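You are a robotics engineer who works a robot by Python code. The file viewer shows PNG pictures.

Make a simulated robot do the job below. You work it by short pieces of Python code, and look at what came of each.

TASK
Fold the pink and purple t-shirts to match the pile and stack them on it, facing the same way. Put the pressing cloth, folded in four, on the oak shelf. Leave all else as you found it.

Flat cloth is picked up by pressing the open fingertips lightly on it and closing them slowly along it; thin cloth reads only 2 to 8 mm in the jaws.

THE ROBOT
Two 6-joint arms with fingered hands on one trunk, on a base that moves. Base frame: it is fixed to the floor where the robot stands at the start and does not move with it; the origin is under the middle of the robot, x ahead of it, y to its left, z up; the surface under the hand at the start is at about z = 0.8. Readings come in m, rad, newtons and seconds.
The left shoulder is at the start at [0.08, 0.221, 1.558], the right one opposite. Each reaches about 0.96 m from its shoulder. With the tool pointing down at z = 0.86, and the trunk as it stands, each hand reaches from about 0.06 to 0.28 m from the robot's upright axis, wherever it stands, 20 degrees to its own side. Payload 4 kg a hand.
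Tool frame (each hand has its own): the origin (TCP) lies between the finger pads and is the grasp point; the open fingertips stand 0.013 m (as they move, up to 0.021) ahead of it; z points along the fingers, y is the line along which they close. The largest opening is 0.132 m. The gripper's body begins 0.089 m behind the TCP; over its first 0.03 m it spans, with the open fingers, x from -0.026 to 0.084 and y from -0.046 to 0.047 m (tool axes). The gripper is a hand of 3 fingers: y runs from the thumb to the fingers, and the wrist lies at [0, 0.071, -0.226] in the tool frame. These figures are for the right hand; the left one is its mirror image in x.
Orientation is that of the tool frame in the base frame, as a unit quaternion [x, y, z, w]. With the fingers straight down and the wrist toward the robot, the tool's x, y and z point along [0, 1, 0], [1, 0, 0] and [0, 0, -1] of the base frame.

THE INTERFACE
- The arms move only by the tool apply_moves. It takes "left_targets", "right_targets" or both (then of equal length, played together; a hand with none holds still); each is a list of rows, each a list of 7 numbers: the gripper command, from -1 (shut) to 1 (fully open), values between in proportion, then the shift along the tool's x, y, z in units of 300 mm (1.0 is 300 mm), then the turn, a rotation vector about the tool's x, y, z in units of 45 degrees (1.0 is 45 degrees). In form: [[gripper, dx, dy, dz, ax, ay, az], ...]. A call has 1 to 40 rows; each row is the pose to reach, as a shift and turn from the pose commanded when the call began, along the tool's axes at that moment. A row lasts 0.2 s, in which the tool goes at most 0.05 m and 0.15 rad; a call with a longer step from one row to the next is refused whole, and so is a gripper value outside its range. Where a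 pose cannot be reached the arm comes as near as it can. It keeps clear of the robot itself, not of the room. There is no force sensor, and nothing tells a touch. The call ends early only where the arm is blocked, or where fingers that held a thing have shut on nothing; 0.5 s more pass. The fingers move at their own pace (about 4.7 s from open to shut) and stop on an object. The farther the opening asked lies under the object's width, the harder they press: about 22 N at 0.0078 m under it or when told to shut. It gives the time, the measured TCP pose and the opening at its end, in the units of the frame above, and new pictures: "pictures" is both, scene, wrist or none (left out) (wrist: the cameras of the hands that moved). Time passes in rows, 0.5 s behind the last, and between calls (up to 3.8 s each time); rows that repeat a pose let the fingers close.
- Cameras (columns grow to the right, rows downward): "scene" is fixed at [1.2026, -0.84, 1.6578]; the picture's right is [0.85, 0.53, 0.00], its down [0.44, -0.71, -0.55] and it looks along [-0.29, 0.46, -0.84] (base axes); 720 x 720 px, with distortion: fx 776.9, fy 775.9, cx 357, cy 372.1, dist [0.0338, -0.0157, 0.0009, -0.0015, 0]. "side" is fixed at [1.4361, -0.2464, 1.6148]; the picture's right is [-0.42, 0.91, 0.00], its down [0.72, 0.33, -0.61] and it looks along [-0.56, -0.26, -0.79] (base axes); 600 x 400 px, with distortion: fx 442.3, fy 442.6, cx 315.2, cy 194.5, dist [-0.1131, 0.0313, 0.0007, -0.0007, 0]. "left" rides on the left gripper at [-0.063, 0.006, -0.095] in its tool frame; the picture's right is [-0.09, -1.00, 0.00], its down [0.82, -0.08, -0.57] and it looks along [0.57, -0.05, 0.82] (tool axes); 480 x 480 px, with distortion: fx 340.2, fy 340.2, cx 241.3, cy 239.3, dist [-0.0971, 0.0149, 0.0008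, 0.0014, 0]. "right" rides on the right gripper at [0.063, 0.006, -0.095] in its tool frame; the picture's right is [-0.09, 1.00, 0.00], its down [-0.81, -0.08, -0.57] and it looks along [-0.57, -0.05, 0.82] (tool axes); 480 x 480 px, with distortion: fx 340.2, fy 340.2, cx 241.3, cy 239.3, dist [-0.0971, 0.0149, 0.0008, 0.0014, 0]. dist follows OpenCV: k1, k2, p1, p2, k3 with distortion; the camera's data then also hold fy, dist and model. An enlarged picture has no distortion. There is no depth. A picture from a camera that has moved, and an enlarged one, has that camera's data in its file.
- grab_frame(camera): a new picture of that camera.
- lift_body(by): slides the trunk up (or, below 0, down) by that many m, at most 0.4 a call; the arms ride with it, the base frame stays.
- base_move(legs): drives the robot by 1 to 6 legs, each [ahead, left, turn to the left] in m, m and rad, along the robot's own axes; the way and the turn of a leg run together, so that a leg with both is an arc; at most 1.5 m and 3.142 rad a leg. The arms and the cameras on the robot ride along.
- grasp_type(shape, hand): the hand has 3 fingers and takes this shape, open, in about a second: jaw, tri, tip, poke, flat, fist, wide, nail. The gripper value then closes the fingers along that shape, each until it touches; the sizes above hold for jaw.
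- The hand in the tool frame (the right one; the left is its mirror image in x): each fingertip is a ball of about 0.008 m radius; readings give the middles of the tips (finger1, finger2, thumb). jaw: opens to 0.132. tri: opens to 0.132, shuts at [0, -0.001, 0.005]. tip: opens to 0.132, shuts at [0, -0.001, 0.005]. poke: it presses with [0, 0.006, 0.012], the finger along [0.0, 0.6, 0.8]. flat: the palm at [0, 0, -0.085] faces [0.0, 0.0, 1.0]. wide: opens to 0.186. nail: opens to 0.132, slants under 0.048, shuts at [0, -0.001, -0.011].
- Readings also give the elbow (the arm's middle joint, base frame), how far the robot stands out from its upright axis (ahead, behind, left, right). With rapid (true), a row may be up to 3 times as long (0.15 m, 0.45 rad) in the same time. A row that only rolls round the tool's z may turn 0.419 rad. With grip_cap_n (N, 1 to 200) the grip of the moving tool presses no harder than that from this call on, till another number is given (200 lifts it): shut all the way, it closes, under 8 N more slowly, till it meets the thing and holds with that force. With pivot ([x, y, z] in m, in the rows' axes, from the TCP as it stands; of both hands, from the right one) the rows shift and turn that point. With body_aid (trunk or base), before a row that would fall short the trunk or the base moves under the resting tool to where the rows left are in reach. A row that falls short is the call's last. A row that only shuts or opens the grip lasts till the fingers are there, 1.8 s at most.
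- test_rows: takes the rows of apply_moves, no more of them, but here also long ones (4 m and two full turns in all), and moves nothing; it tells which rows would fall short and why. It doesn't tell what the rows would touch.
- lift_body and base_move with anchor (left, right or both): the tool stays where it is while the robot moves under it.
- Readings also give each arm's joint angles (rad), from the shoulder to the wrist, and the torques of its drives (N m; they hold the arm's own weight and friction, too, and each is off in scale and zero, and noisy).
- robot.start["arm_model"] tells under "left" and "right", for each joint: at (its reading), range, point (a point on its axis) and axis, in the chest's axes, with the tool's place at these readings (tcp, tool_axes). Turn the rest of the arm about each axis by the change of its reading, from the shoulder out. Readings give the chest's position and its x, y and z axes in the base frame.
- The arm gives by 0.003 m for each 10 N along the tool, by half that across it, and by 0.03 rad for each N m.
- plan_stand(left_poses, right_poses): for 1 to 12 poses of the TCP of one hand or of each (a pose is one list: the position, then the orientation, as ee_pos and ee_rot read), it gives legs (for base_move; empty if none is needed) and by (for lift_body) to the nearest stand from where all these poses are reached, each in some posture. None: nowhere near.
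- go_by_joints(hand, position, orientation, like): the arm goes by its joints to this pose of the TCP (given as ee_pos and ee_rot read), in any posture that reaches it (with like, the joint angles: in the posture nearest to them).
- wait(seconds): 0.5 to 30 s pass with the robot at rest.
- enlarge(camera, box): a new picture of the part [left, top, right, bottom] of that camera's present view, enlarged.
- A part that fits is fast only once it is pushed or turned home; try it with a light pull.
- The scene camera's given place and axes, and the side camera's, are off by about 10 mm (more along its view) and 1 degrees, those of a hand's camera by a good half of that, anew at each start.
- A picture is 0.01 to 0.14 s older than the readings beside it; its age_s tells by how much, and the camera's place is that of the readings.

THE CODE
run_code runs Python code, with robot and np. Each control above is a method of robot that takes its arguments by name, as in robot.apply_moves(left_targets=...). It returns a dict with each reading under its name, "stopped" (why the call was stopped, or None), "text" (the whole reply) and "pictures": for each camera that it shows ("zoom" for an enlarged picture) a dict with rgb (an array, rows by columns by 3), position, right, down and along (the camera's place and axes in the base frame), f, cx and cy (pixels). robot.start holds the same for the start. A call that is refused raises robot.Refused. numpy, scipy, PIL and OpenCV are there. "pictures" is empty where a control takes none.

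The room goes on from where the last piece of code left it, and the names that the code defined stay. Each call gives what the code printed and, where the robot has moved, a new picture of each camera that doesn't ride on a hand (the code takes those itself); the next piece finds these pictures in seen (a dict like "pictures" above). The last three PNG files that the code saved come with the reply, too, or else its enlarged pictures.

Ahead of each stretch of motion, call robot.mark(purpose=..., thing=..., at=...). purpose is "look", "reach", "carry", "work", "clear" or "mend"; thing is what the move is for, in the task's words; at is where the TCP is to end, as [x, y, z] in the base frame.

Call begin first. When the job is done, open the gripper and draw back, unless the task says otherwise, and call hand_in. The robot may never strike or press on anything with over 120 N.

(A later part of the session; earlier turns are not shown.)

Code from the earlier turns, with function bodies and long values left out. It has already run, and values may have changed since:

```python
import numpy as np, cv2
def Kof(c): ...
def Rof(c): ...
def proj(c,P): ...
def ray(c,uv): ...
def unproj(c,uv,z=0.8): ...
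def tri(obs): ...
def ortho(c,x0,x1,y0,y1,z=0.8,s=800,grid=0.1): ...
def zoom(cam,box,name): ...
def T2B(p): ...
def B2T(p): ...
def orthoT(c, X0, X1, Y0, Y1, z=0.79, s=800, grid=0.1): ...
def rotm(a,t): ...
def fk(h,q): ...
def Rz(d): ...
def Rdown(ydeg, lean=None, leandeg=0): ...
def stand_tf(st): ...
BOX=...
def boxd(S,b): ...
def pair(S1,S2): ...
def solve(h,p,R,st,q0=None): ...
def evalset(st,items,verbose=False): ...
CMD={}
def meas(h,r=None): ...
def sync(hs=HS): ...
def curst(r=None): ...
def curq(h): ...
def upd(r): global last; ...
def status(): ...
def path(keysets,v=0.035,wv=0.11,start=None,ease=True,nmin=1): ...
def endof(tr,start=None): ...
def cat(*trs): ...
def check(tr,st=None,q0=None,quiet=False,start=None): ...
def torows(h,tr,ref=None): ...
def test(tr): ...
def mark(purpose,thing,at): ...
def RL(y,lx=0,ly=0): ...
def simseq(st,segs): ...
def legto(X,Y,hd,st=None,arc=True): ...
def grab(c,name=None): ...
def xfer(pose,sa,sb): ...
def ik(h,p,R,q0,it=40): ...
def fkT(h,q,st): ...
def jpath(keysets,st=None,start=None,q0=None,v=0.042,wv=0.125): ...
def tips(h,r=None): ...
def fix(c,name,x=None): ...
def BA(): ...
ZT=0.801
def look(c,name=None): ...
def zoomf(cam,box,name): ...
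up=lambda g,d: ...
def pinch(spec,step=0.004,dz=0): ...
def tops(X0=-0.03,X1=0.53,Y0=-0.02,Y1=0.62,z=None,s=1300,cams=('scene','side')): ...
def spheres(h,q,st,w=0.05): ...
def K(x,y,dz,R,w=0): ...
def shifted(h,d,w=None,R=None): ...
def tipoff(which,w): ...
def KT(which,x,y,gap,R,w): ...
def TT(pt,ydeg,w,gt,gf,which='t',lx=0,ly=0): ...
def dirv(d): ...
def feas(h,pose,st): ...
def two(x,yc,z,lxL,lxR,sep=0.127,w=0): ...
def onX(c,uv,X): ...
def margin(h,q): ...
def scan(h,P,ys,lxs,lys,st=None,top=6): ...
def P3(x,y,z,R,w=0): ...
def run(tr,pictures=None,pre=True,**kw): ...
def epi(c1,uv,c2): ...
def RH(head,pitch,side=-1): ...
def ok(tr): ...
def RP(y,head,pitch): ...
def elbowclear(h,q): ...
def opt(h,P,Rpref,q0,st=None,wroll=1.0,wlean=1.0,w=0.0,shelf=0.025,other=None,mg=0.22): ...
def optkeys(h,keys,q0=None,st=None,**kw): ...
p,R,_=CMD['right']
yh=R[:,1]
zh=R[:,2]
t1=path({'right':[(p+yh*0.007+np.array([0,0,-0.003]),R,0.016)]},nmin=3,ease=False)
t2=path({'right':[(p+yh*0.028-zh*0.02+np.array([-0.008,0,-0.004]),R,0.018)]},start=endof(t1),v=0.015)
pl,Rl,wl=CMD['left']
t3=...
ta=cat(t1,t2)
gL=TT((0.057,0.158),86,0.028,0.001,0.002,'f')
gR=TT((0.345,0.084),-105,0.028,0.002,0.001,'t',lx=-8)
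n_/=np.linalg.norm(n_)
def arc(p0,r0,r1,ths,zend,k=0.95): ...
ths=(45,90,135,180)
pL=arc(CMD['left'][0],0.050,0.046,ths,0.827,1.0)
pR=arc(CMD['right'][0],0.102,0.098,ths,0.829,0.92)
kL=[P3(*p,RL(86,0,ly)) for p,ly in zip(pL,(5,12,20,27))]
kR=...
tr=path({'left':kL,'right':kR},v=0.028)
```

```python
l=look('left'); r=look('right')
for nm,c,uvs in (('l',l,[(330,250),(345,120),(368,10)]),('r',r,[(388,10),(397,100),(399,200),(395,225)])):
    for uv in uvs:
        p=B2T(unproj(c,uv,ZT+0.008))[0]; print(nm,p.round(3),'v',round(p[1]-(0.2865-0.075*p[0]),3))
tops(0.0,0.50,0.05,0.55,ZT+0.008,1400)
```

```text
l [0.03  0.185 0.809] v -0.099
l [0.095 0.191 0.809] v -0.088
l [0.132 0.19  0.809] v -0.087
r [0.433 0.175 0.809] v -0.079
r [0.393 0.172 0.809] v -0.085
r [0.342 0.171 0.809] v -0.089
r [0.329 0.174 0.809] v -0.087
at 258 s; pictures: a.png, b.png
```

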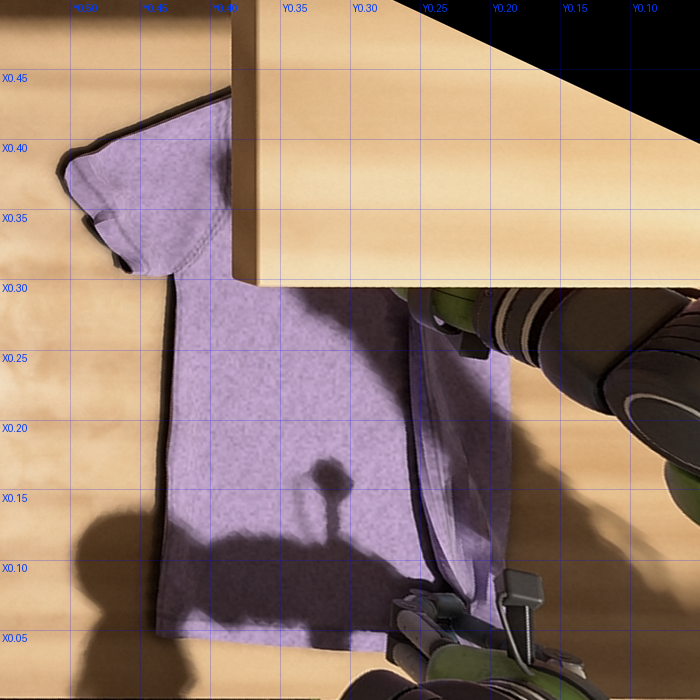

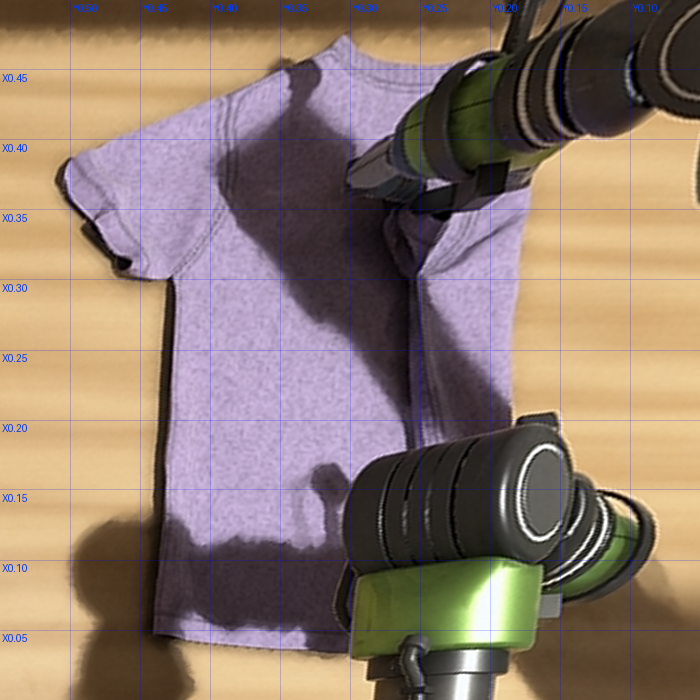

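```python
pl,Rl,_=CMD['left']; pr,Rr,_=CMD['right']
t1=path({'left':[(pl+n_*0.016,Rl,0)],'right':[(pr+n_*0.002,Rr,0)]},v=0.008,ease=False)
e=endof(t1)
t2=path({'left':[(e['left'][0]+n_*0.012+np.array([0,0,0.003]),Rl,0.024)],'right':[(e['right'][0]+n_*0.012+np.array([0,0,0.003]),Rr,0.026)]},start=e,nmin=6,ease=False)
e=endof(t2)
t3=path({'left':[(e['left'][0]+n_*0.022+np.array([0,0,0.022]),Rl,0.028),P3(0.062,0.255,0.885,RL(88,-3,14),0.034),P3(0.058,0.205,0.872,RL(88,-2,2),0.036)],
         'right':[(e['right'][0]+n_*0.024+np.array([0,0,0.022]),Rr,0.03),P3(0.365,0.27,0.885,RL(-93,-22,12),0.034),P3(0.385,0.185,0.868,RL(-94,-24,0),0.036)]},start=e,v=0.025)
tr=cat(t1,t2,t3)
if ok(tr):
    run(t1)
    mark('clear','purple t-shirt',(0.365,0.27,0.885)); run(cat(t2,t3)); status()
    l=look('left','l.png'); r=look('right','r.png')
    tops(0.0,0.50,0.05,0.55,ZT+0.008,1400,cams=('side',))
```

```text
n 18 err 0.000(8,left) shelf 0.017(9,right) pair 0.034(17,) wall 0.200(17,right) table 0.017(1,left) lim 0.215(10,l4) dq 0.121(11,right)
left pos [0.0575 0.206  0.8712] err [-0.5  1.  -0.8] rot err 0.4 w 0.0351 q [-0.94  0.11  1.87  0.7  -1.69  2.01]
right pos [0.3852 0.1862 0.8678] err [ 0.2  1.2 -0.2] rot err 0.2 w 0.034 q [ 0.46 -0.01  1.95  0.61 -1.38  1.72]
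stand [-0.267  0.18  36.661  1.362] t 266.3
at 266 s; pictures: scene, side, l.png, r.png, a.png
```

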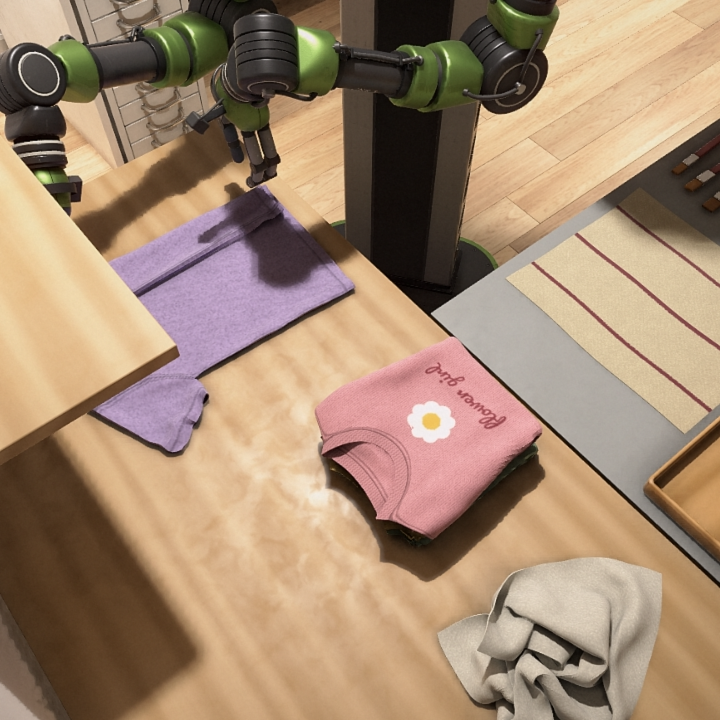

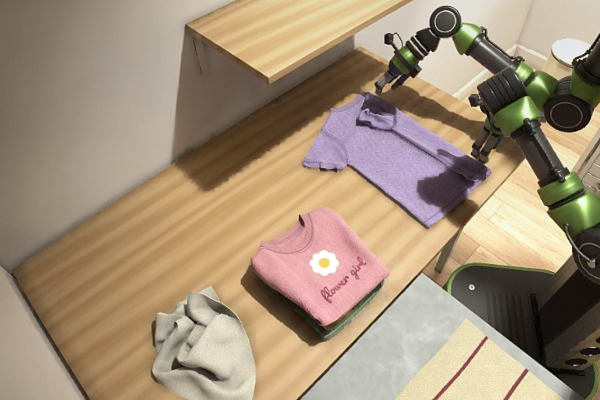

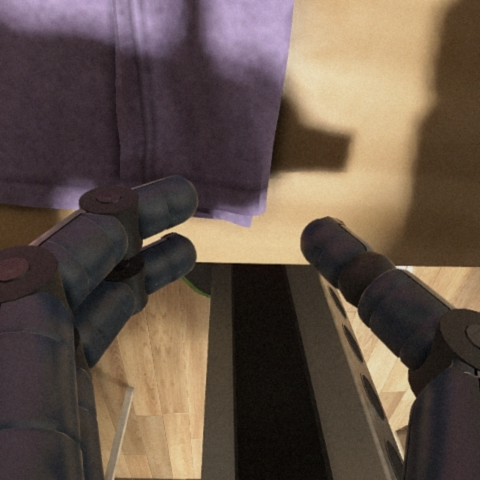

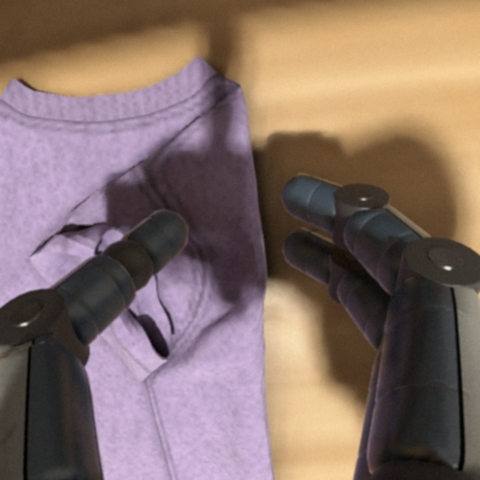

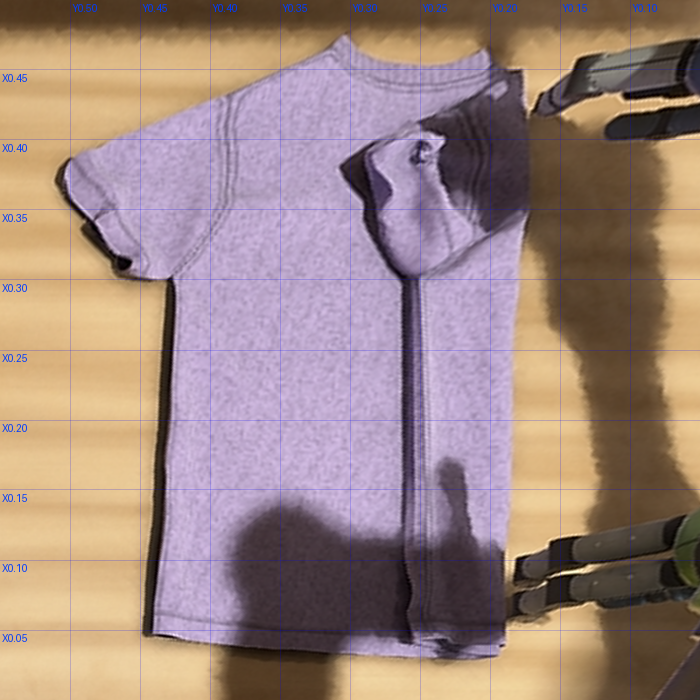

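```python
za=zoomf('side',[340,80,410,140],'z1.png'); zb=zoomf('right',[0,160,240,400],'z2.png')
l=look('left'); r=look('right')
for nm,c,uvs in (('l',l,[(264,212),(278,120),(293,5)]),('r',r,[(240,85),(253,160),(266,260),(265,380),(273,470)])):
    for uv in uvs:
        p=B2T(unproj(c,uv,ZT+0.008))[0]; print(nm,p.round(3),'v',round(p[1]-(0.2865-0.075*p[0]),3))
print(B2T(unproj(r,(198,58),ZT+0.005)).round(3),B2T(unproj(r,(14,80),ZT+0.005)).round(3))
```

```text
l [0.036 0.194 0.809] v -0.09
l [0.084 0.191 0.809] v -0.089
l [0.131 0.19  0.809] v -0.086
r [0.452 0.18  0.809] v -0.073
r [0.414 0.178 0.809] v -0.078
r [0.36  0.178 0.809] v -0.082
r [0.287 0.187 0.809] v -0.078
r [0.219 0.189 0.809] v -0.081
[[0.47  0.199 0.806]] [[0.479 0.305 0.806]]
at 266 s; pictures: z1.png, z2.png
```

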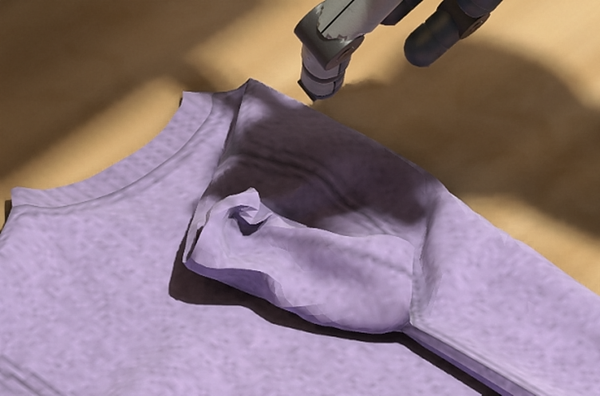

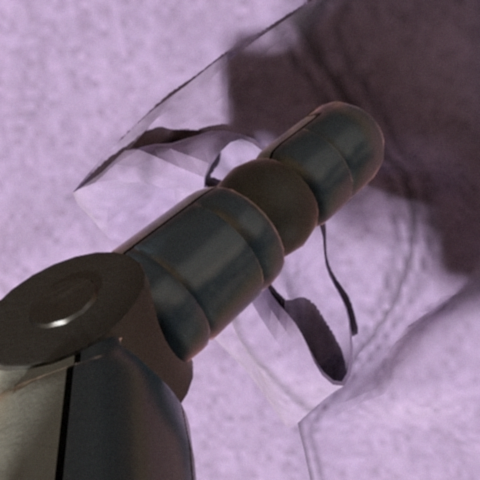

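```python
s0=TT((0.374,0.212),-90,0.034,0.013,0.020,'t',lx=-10)
s1=TT((0.355,0.262),-88,0.034,0.0125,0.017,'t',lx=-10)
s2=TT((0.333,0.335),-86,0.034,0.012,0.015,'t',lx=-10)
tr=path({'right':[(s0[0]+np.array([0.002,-0.004,0.008]),s0[1],0.034),(s0[0]+np.array([-0.002,0.006,0]),s0[1],0.034),s1,s2,(s2[0]+np.array([0,0.008,0.03]),RL(-88,-18,0),0.034),P3(0.365,0.25,0.88,RL(-92,-24,0),0.036),P3(0.39,0.19,0.866,RL(-94,-24,0),0.036)]},v=0.022)
if ok(tr):
    mark('work','purple t-shirt, smooth the cuff',tuple(s2[0])); run(tr); status()
    r=look('right','r.png'); zoomf('side',[330,80,420,150],'z1.png')
    tops(0.0,0.50,0.05,0.55,ZT+0.008,1400,cams=('side',))
```

```text
n 20 err 0.000(19,right) shelf -0.009(3,right) pair -0.023(11,) wall 0.181(3,right) table 0.033(4,right) lim 0.405(3,r4) dq 0.098(11,right)
right hand would fall short: row 9, 10, 11, 12, 13, 14 (row 9: the arm would meet the other arm; short by 0.014 m and 0.0 rad; another posture of the arm reaches the last pose; with body_aid the robot looks for a place from which the rows are in reach)
right fingertips at the last pose, as now bent (base frame): [[0.467, -0.486, 0.865], [0.476, -0.466, 0.855], [0.519, -0.497, 0.862]]
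at 266 s; pictures: scene, side
```

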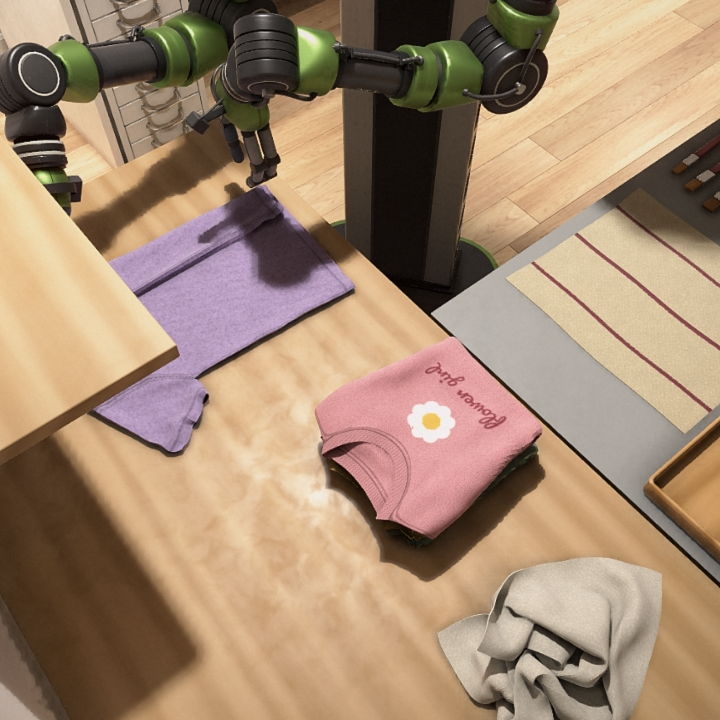

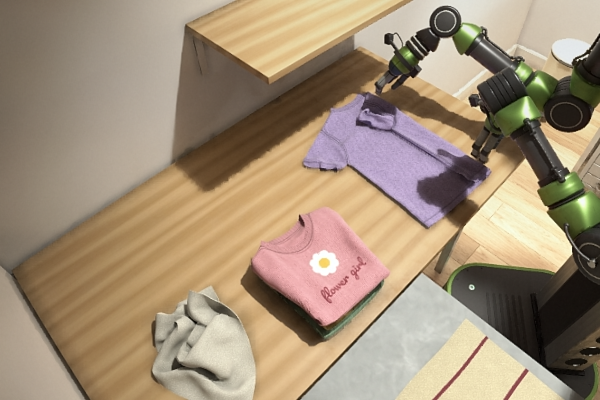

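```python
gL=TT((0.062,0.224),87,0.03,0.002,0.005,'f')
print(gL[0],gL[1][:,2])
w=0.012
def KS(x,y,gap,yh=-90,lx=-20,ly=-16): return KT('f',x,y,gap,RL(yh,lx,ly),w)
ks=[KS(0.378,0.200,0.024),KS(0.372,0.212,0.012),KS(0.355,0.255,0.011),KS(0.338,0.305,0.011,ly=-20),KS(0.34,0.31,0.045,ly=-20)]
ks=[*ks,P3(0.37,0.25,0.872,RL(-92,-24,-10),0.024),P3(0.40,0.19,0.856,RL(-94,-24,0),0.032)]
t1=path({'right':ks[:1],'left':[gL]},v=0.018,nmin=6)
t2=path({'right':ks[1:]},v=0.022,start=endof(t1)); t2['left']=[gL]*len(t2['right'])
tr=cat(t1,t2)
if ok(tr):
    mark('work','purple t-shirt, smooth the cuff',tuple(ks[3][0])); run(tr); status()
    r=look('right','r.png'); zoomf('side',[330,80,420,150],'z1.png')
    tops(0.0,0.50,0.05,0.55,ZT+0.008,1400,cams=('side',))
```

```text
[0.0608 0.2007 0.817 ] [ 0.0045  0.0868 -0.9962]
n 22 err 0.000(5,right) shelf 0.021(21,right) pair 0.003(12,) wall 0.185(21,right) table 0.024(11,right) lim 0.332(0,l4) dq 0.084(2,right)
at 266 s; pictures: scene, side
```

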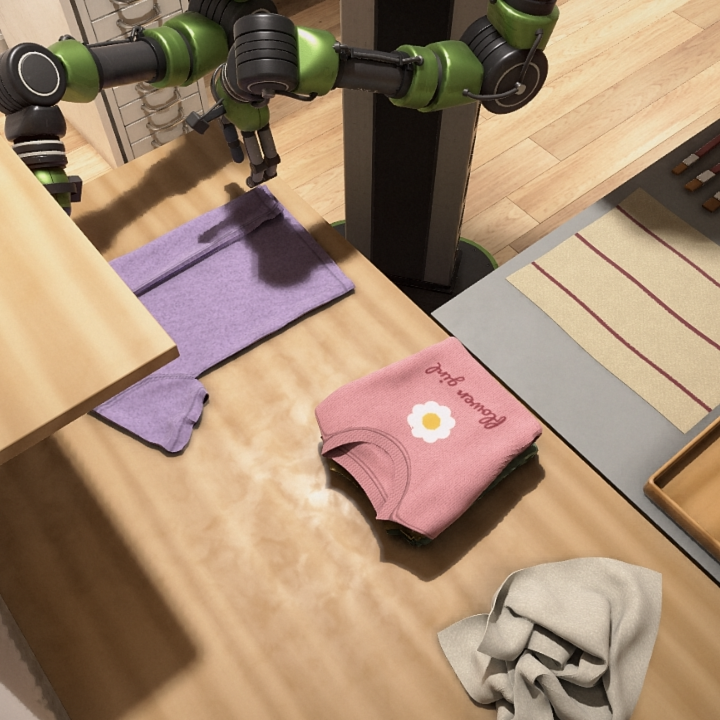

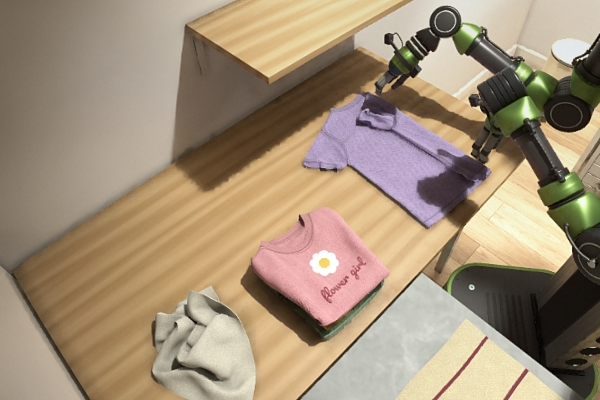

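```python
gL=TT((0.062,0.224),87,0.03,0.002,0.003,'f',lx=-9)
print(gL[0],gL[1][:,2])
t1=path({'right':ks[:1],'left':[gL]},v=0.018,nmin=6)
t2=path({'right':ks[1:]},v=0.022,start=endof(t1)); t2['left']=[gL]*len(t2['right'])
tr=cat(t1,t2)
if ok(tr):
    mark('work','purple t-shirt, smooth the cuff',tuple(ks[3][0])); run(tr); status()
    r=look('right','r.png'); zoomf('side',[330,80,420,150],'z1.png')
    tops(0.0,0.50,0.05,0.55,ZT+0.008,1400,cams=('side',))
```

```text
[0.06   0.2007 0.8169] [ 0.1603  0.0744 -0.9843]
n 22 err 0.000(5,right) shelf 0.021(21,right) pair 0.007(12,) wall 0.185(21,right) table 0.024(11,right) lim 0.339(0,l4) dq 0.084(2,right)
left pos [0.059  0.2009 0.8173] err [-1.   0.2  0.4] rot err 0.1 w 0.0304 q [-1.03  0.04  1.81  0.53 -1.5   1.9 ]
right pos [0.3999 0.1903 0.8552] err [-0.1  0.3 -0.8] rot err 0.3 w 0.0315 q [ 0.46  0.02  1.87  0.62 -1.35  1.7 ]
stand [-0.267  0.18  36.661  1.362] t 271.1
at 271 s; pictures: scene, side, r.png, z1.png, a.png
```

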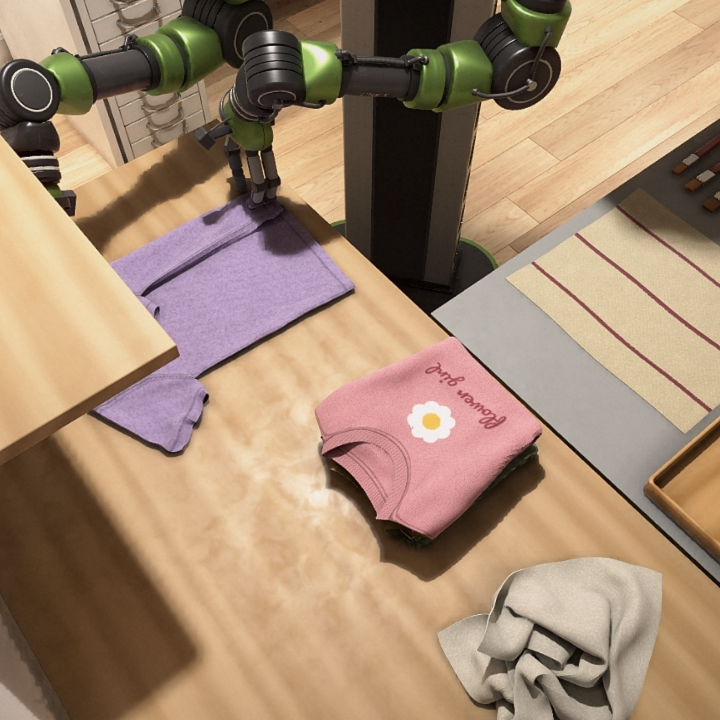

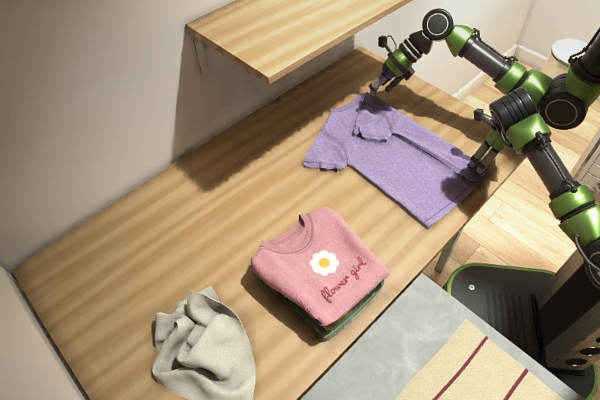

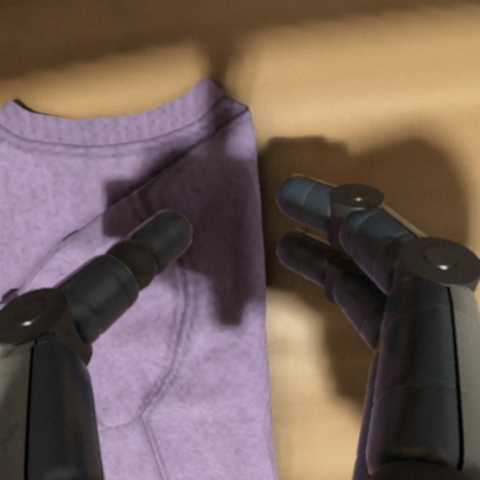

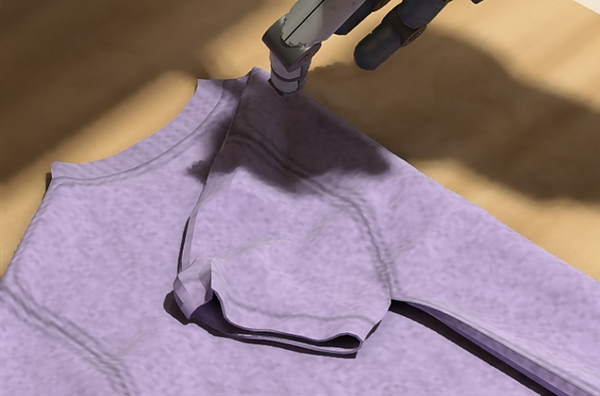

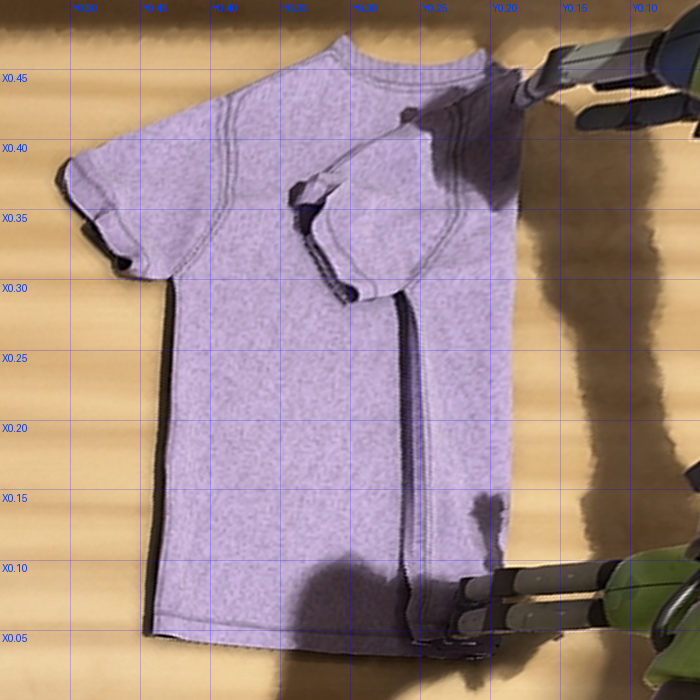

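```python
gR=TT((0.398,0.213),-92,0.03,0.0045,0.0012,'t',lx=-15)
print(gR[0],gR[1][:,2])
tr=path({'right':[(gR[0]+np.array([-0.002,0,0.016]),RL(-93,-19,-2),0.03),gR]},v=0.018)
if ok(tr):
    mark('reach','purple t-shirt, folded edge',tuple(gR[0])); run(tr)
    look('right','r0.png')
    run(pinch({'left':0.7,'right':-0.7}),grip_cap_n=14); status()
    look('left','l.png'); look('right','r.png')
```

```text
[0.3962 0.1901 0.8177] [ 0.2579 -0.0252 -0.9658]
n 5 err 0.000(0,right) shelf 0.020(4,right) pair 0.030(4,) wall 0.169(4,right) table 0.027(0,left) lim 0.580(4,r4) dq 0.052(2,right)
left pos [0.06   0.2098 0.8167] err [-0.5 -0.  -0.2] rot err 0.2 w 0.0076 q [-1.01  0.03  1.82  0.54 -1.51  1.88]
right pos [0.3967 0.1992 0.8172] err [ 0.2 -0.  -0.5] rot err 0.1 w 0.0107 q [ 0.44  0.1   1.71  0.61 -1.42  1.74]
stand [-0.267  0.18  36.661  1.362] t 275.1
at 275 s; pictures: scene, side, r0.png, l.png, r.png
```

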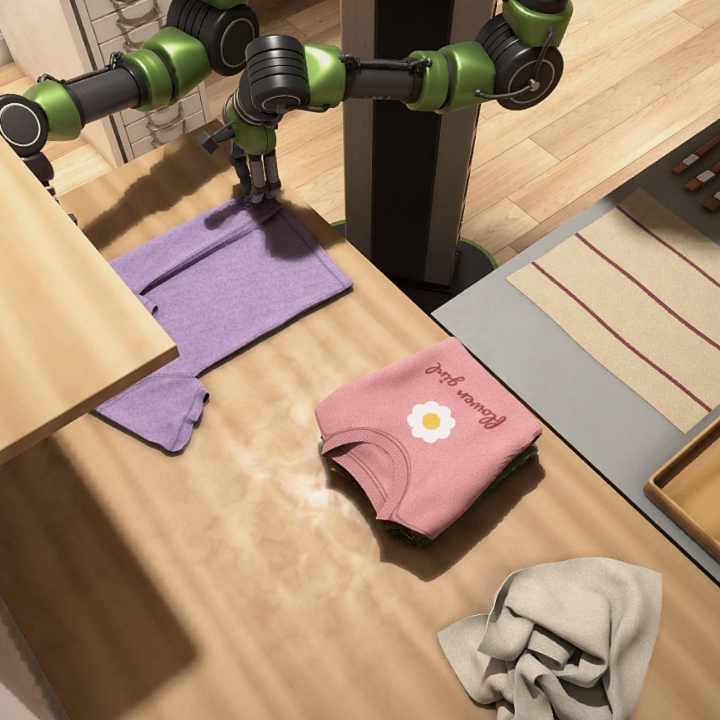

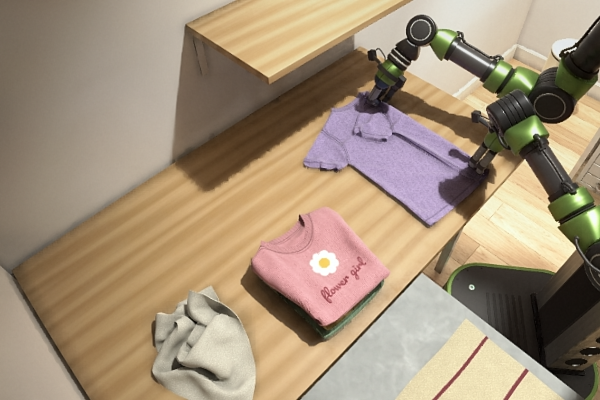

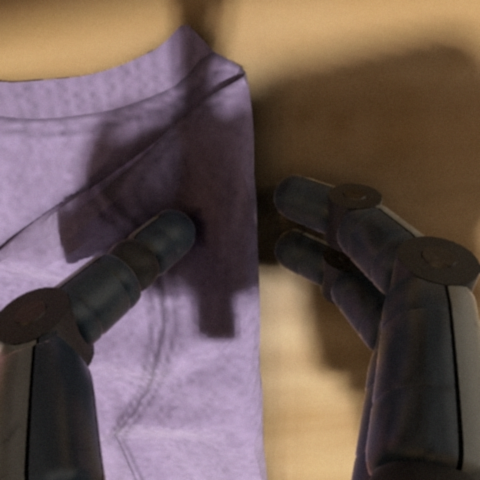

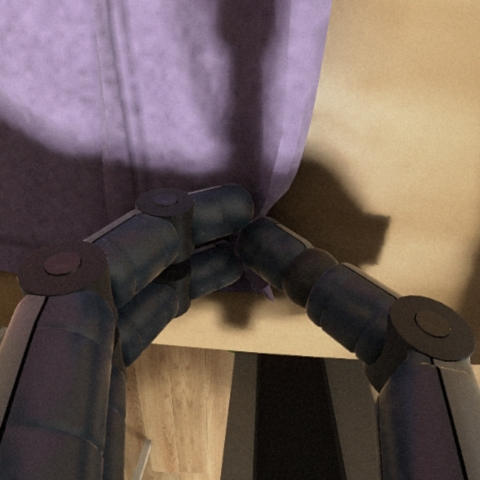

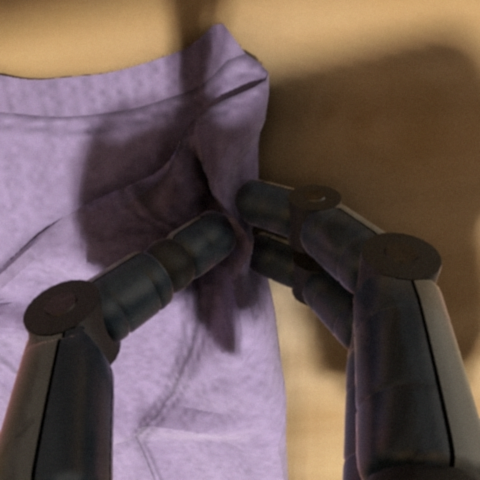

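```python
pl,Rl,_=CMD['left']; pr,Rr,_=CMD['right']
tr=path({'left':[(pl+np.array([-0.001,-0.03,0.012]),RL(90,-7,0),0)],'right':[(pr+np.array([0.001,-0.006,0.012]),RL(-90,-19,0),0)]},v=0.012)
if ok(tr):
    mark('work','purple t-shirt, roll over the second fold line',(0.40,0.50,0.832)); run(tr); status()
    tops(0.0,0.50,0.05,0.55,ZT+0.005,1400)
```

```text
n 5 err 0.000(3,right) shelf 0.020(2,right) pair 0.015(4,) wall 0.170(0,right) table 0.027(0,left) lim 0.506(0,l4) dq 0.033(2,left)
left pos [0.0589 0.1801 0.8282] err [-0.6  0.3 -0.7] rot err 0.5 w 0.0032 q [-1.04  0.06  1.81  0.59 -1.48  1.98]
right pos [0.3978 0.1933 0.8291] err [ 0.3  0.1 -0.6] rot err 0.1 w 0.0105 q [ 0.46  0.06  1.77  0.64 -1.41  1.66]
stand [-0.267  0.18  36.661  1.362] t 276.7
at 277 s; pictures: scene, side, a.png, b.png
```

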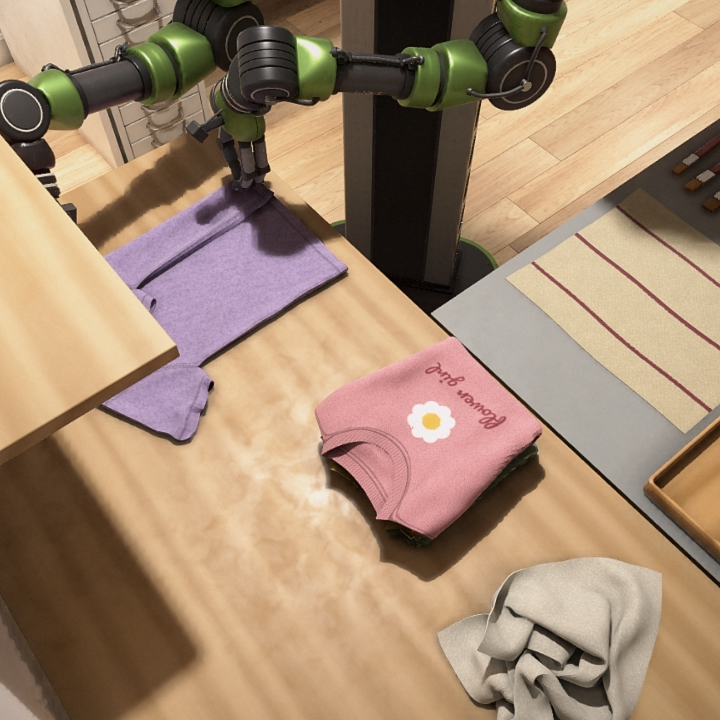

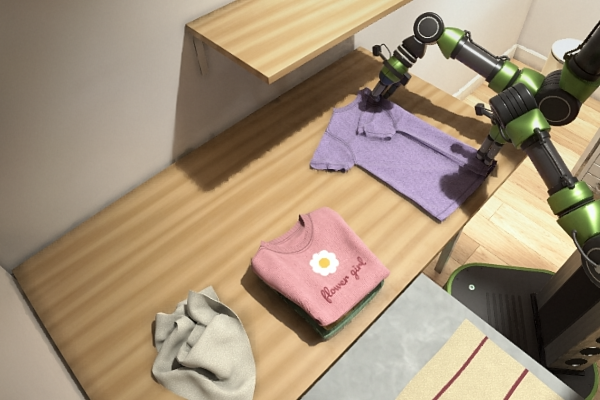

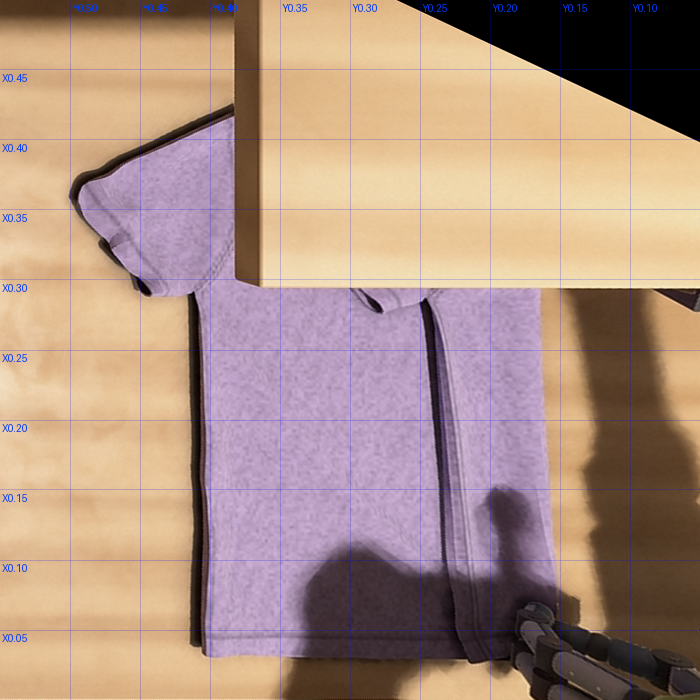

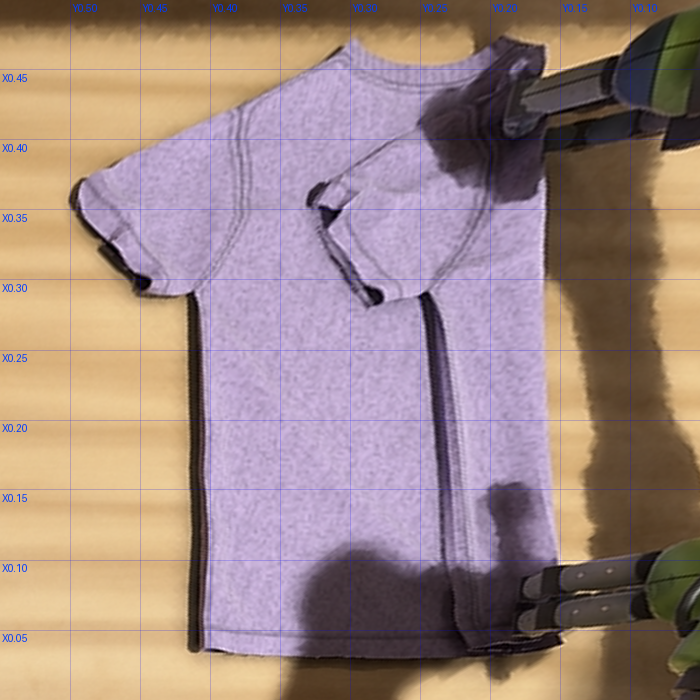

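```python
look('left','l.png'); zoomf('left',[150,120,350,320],'z1.png'); zoomf('scene',[200,150,300,230],'z2.png')
```

```text
at 277 s; pictures: l.png, z1.png, z2.png
```

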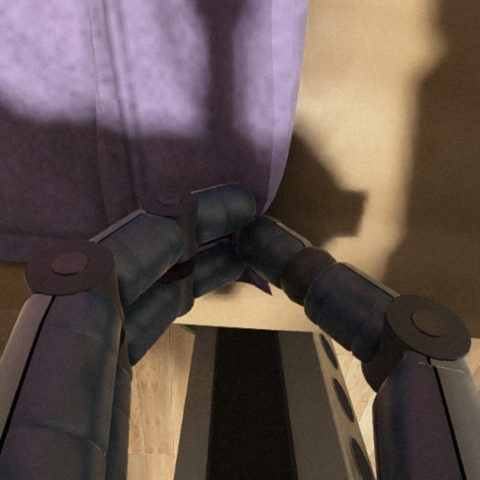

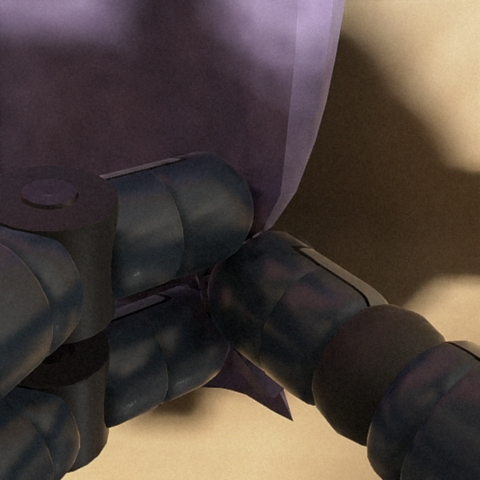

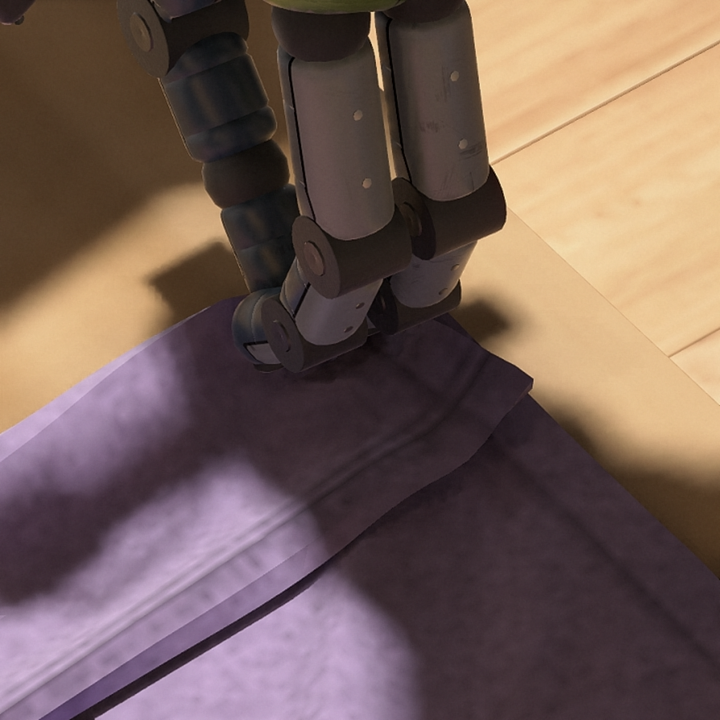

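```python
n_=np.array([0,1.,0])
ths=(35,70,105,140,180)
pL=arc(CMD['left'][0],0.156,0.157,ths,0.832,0.88); pR=arc(CMD['right'][0],0.147,0.146,ths,0.833,0.88)
kL=optkeys('left',[P3(*p,RL(y,lx,ly)) for p,y,lx,ly in zip(pL,(92,95,98,100,102),(-12,-20,-24,-22,-16),(0,4,10,16,22))])
kR=optkeys('right',[P3(*p,RL(-90,lx,ly)) for p,lx,ly in zip(pR,(-34,-44,-44,-36,-22),(0,4,10,16,22))],shelf=0.022)
tr=path({'left':kL,'right':kR},v=0.03)
BOX['pile']=([0.03,0.60,0.8],[0.26,0.785,0.875])
if ok(tr):
    q,_=check(tr,quiet=True); print('pile',boxd(spheres('left',q['left'],curst(),0.03),BOX['pile']))
    run(tr); status()
    look('left','l.png'); tops(0.0,0.50,0.15,0.65,ZT+0.008,1400)
```

```text
left dev [0, 0, 0, 5, 7] q [-0.01 -0.02  1.75  1.15 -1.79  1.4 ]
right dev [0, 14, 16, 0, 0] q [-0.23  0.62  0.97 -0.05 -1.12  2.32]
n 19 err 0.000(0,left) shelf 0.016(11,right) pair 0.010(1,) wall 0.179(0,right) table 0.022(18,left) lim 0.205(15,l4) dq 0.167(16,right)
pile 0.02979754191101265
left pos [0.0599 0.4933 0.8315] err [ 0.4  0.5 -0.5] rot err 0.3 w 0.0032 q [-0.01 -0.02  1.75  1.15 -1.79  1.39]
right pos [0.3986 0.487  0.8324] err [ 1.1  0.8 -0.6] rot err 0.2 w 0.0103 q [-0.23  0.62  0.99 -0.05 -1.13  2.32]
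stand [-0.267  0.18  36.661  1.362] t 281.8
at 282 s; pictures: scene, side, l.png, a.png, b.png
```

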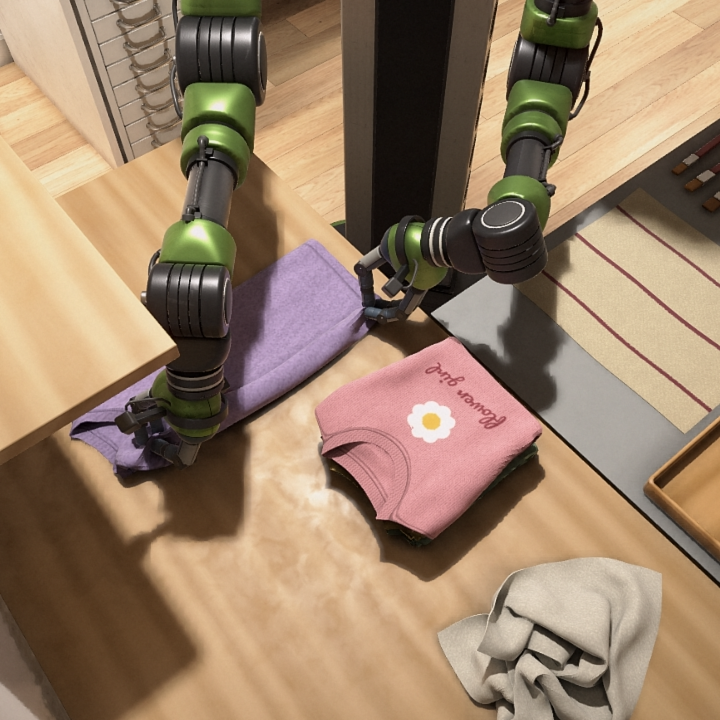

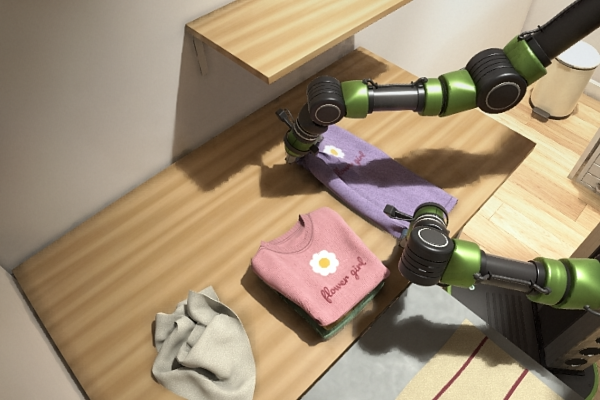

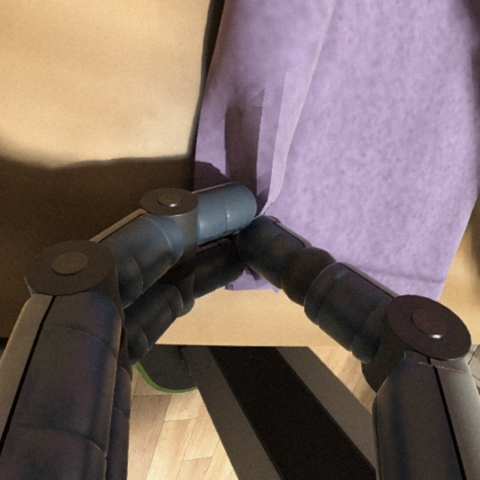

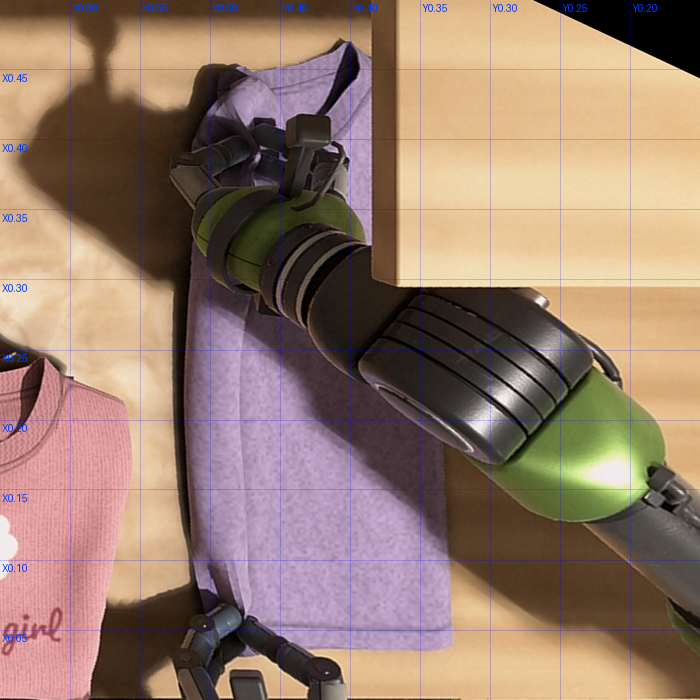

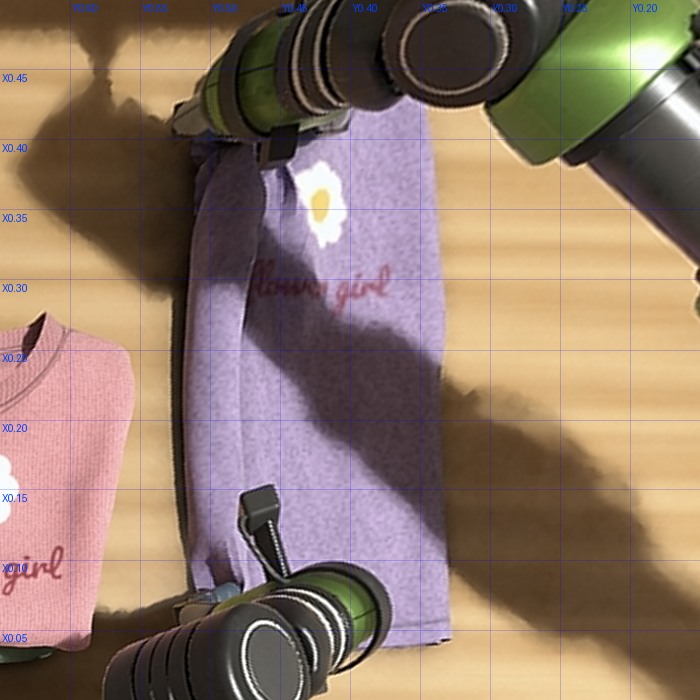

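```python
pl,Rl,_=CMD['left']; pr,Rr,_=CMD['right']
t2=path({'left':[(pl+n_*0.011+np.array([0,0,0.002]),Rl,0.022)],'right':[(pr+n_*0.010+np.array([0,0,0.002]),Rr,0.028)]},nmin=6,ease=False)
e=endof(t2)
kL=optkeys('left',[(e['left'][0]+np.array([0,0.01,0.03]),Rl,0.026),P3(0.11,0.515,0.90,RL(130,-20,12),0.034),P3(0.20,0.515,0.895,RL(160,-14,6),0.042)])
kR=optkeys('right',[(e['right'][0]+np.array([-0.004,0.012,0.03]),Rr,0.03),P3(0.34,0.43,0.90,RL(-62,-26,4),0.036),P3(0.27,0.345,0.895,RL(-20,-14,-8),0.042)],shelf=0.022)
t3=path({'left':kL,'right':kR},start=e,v=0.035)
tr=cat(t2,t3)
if ok(tr):
    mark('clear','purple t-shirt',tuple(kR[0][0])); run(t2)
    mark('reach','purple t-shirt, midline',(0.248,0.365,0.818)); run(t3); status()
    look('left','l.png'); tops(0.0,0.50,0.15,0.65,ZT+0.014,1400)
```

```text
left dev [5, 0, 0] q [-0.28  0.21  1.74  0.62 -1.2   2.44]
right dev [3, 0, 18] q [ 0.04 -0.01  2.05  0.56 -1.79  1.15]
n 19 err 0.000(0,right) shelf 0.019(6,right) pair 0.077(15,) wall 0.182(2,right) table 0.022(0,left) lim 0.197(5,l4) dq 0.162(9,right)
left pos [0.2008 0.5142 0.8941] err [ 0.8 -0.8 -0.9] rot err 0.3 w 0.0409 q [-0.28  0.21  1.74  0.62 -1.2   2.44]
right pos [0.2711 0.3452 0.8949] err [ 1.1  0.2 -0.1] rot err 0.3 w 0.0397 q [ 0.03 -0.01  2.05  0.56 -1.79  1.16]
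stand [-0.267  0.18  36.661  1.362] t 286.8
at 287 s; pictures: scene, side, l.png, a.png, b.png
```

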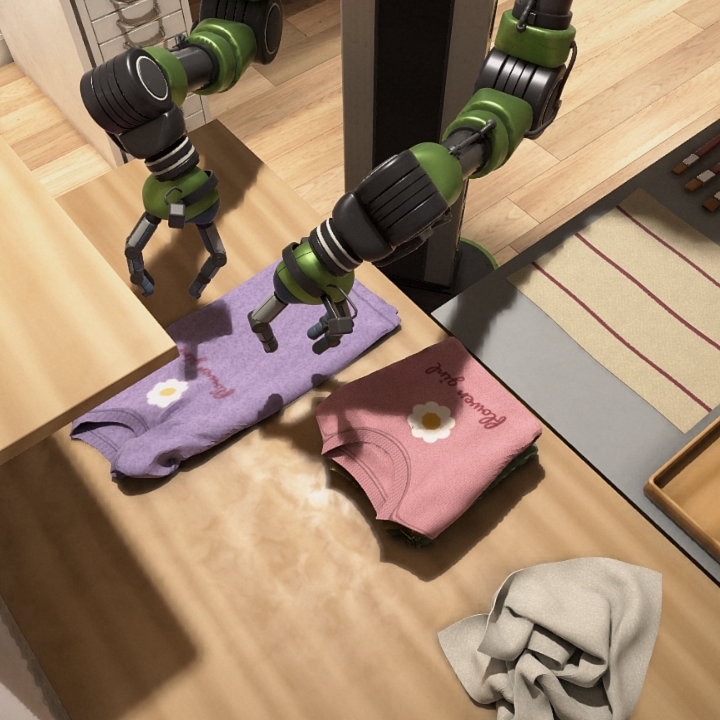

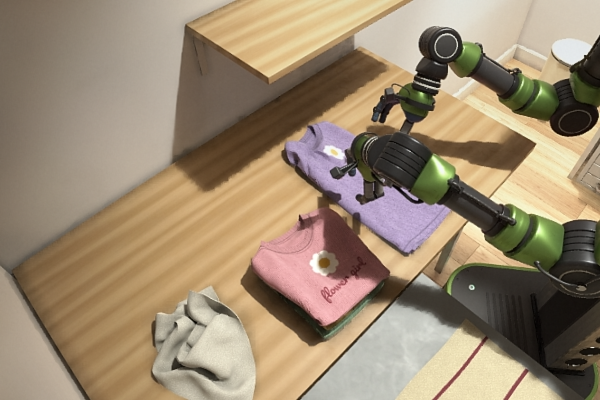

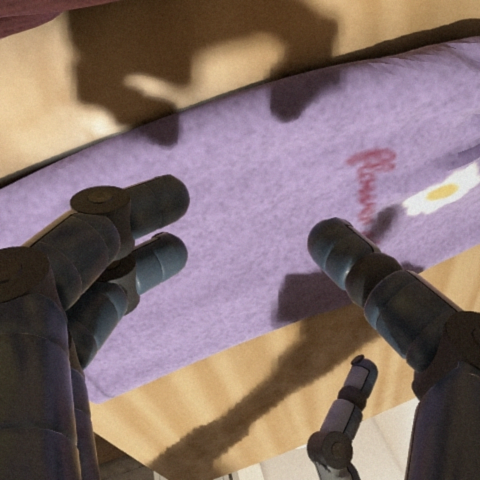

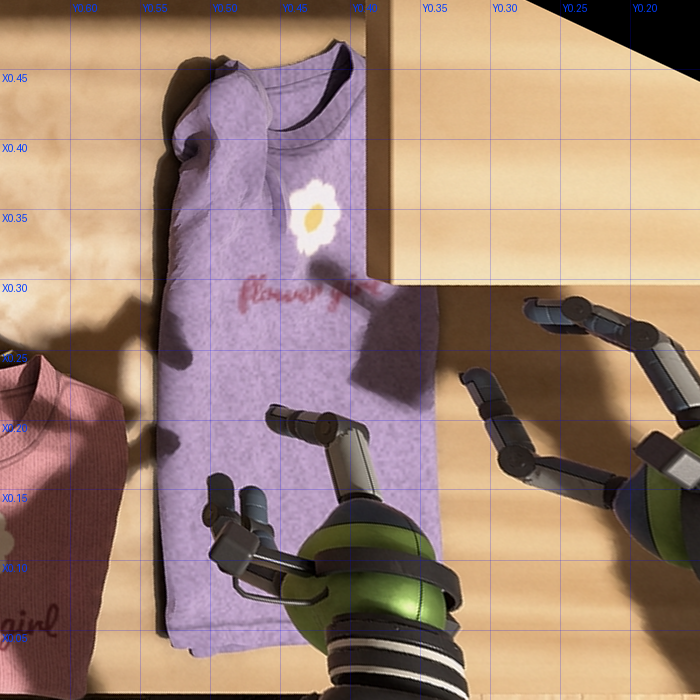

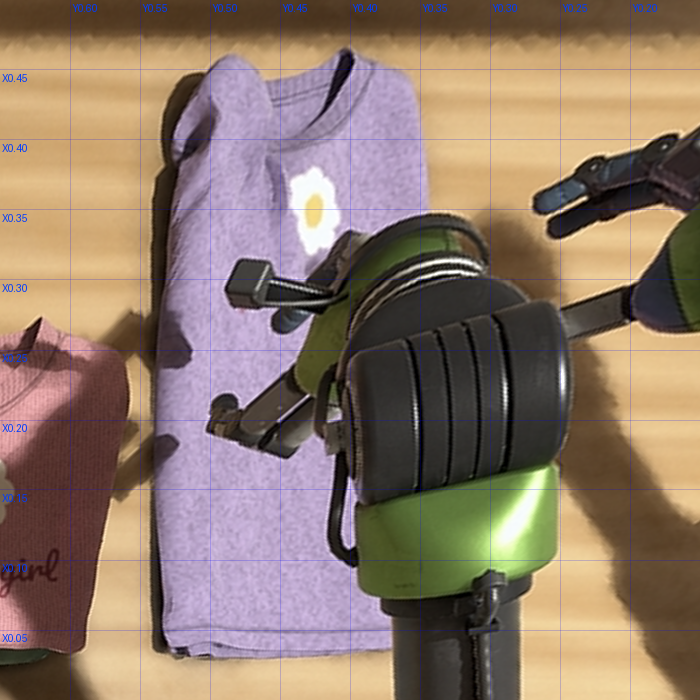

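```python
zoomf('scene',[50,330,250,530],'z1.png'); zoomf('scene',[290,240,430,380],'z2.png'); zoomf('side',[270,110,370,210],'z3.png')
```

```text
at 287 s; pictures: z1.png, z2.png, z3.png
```

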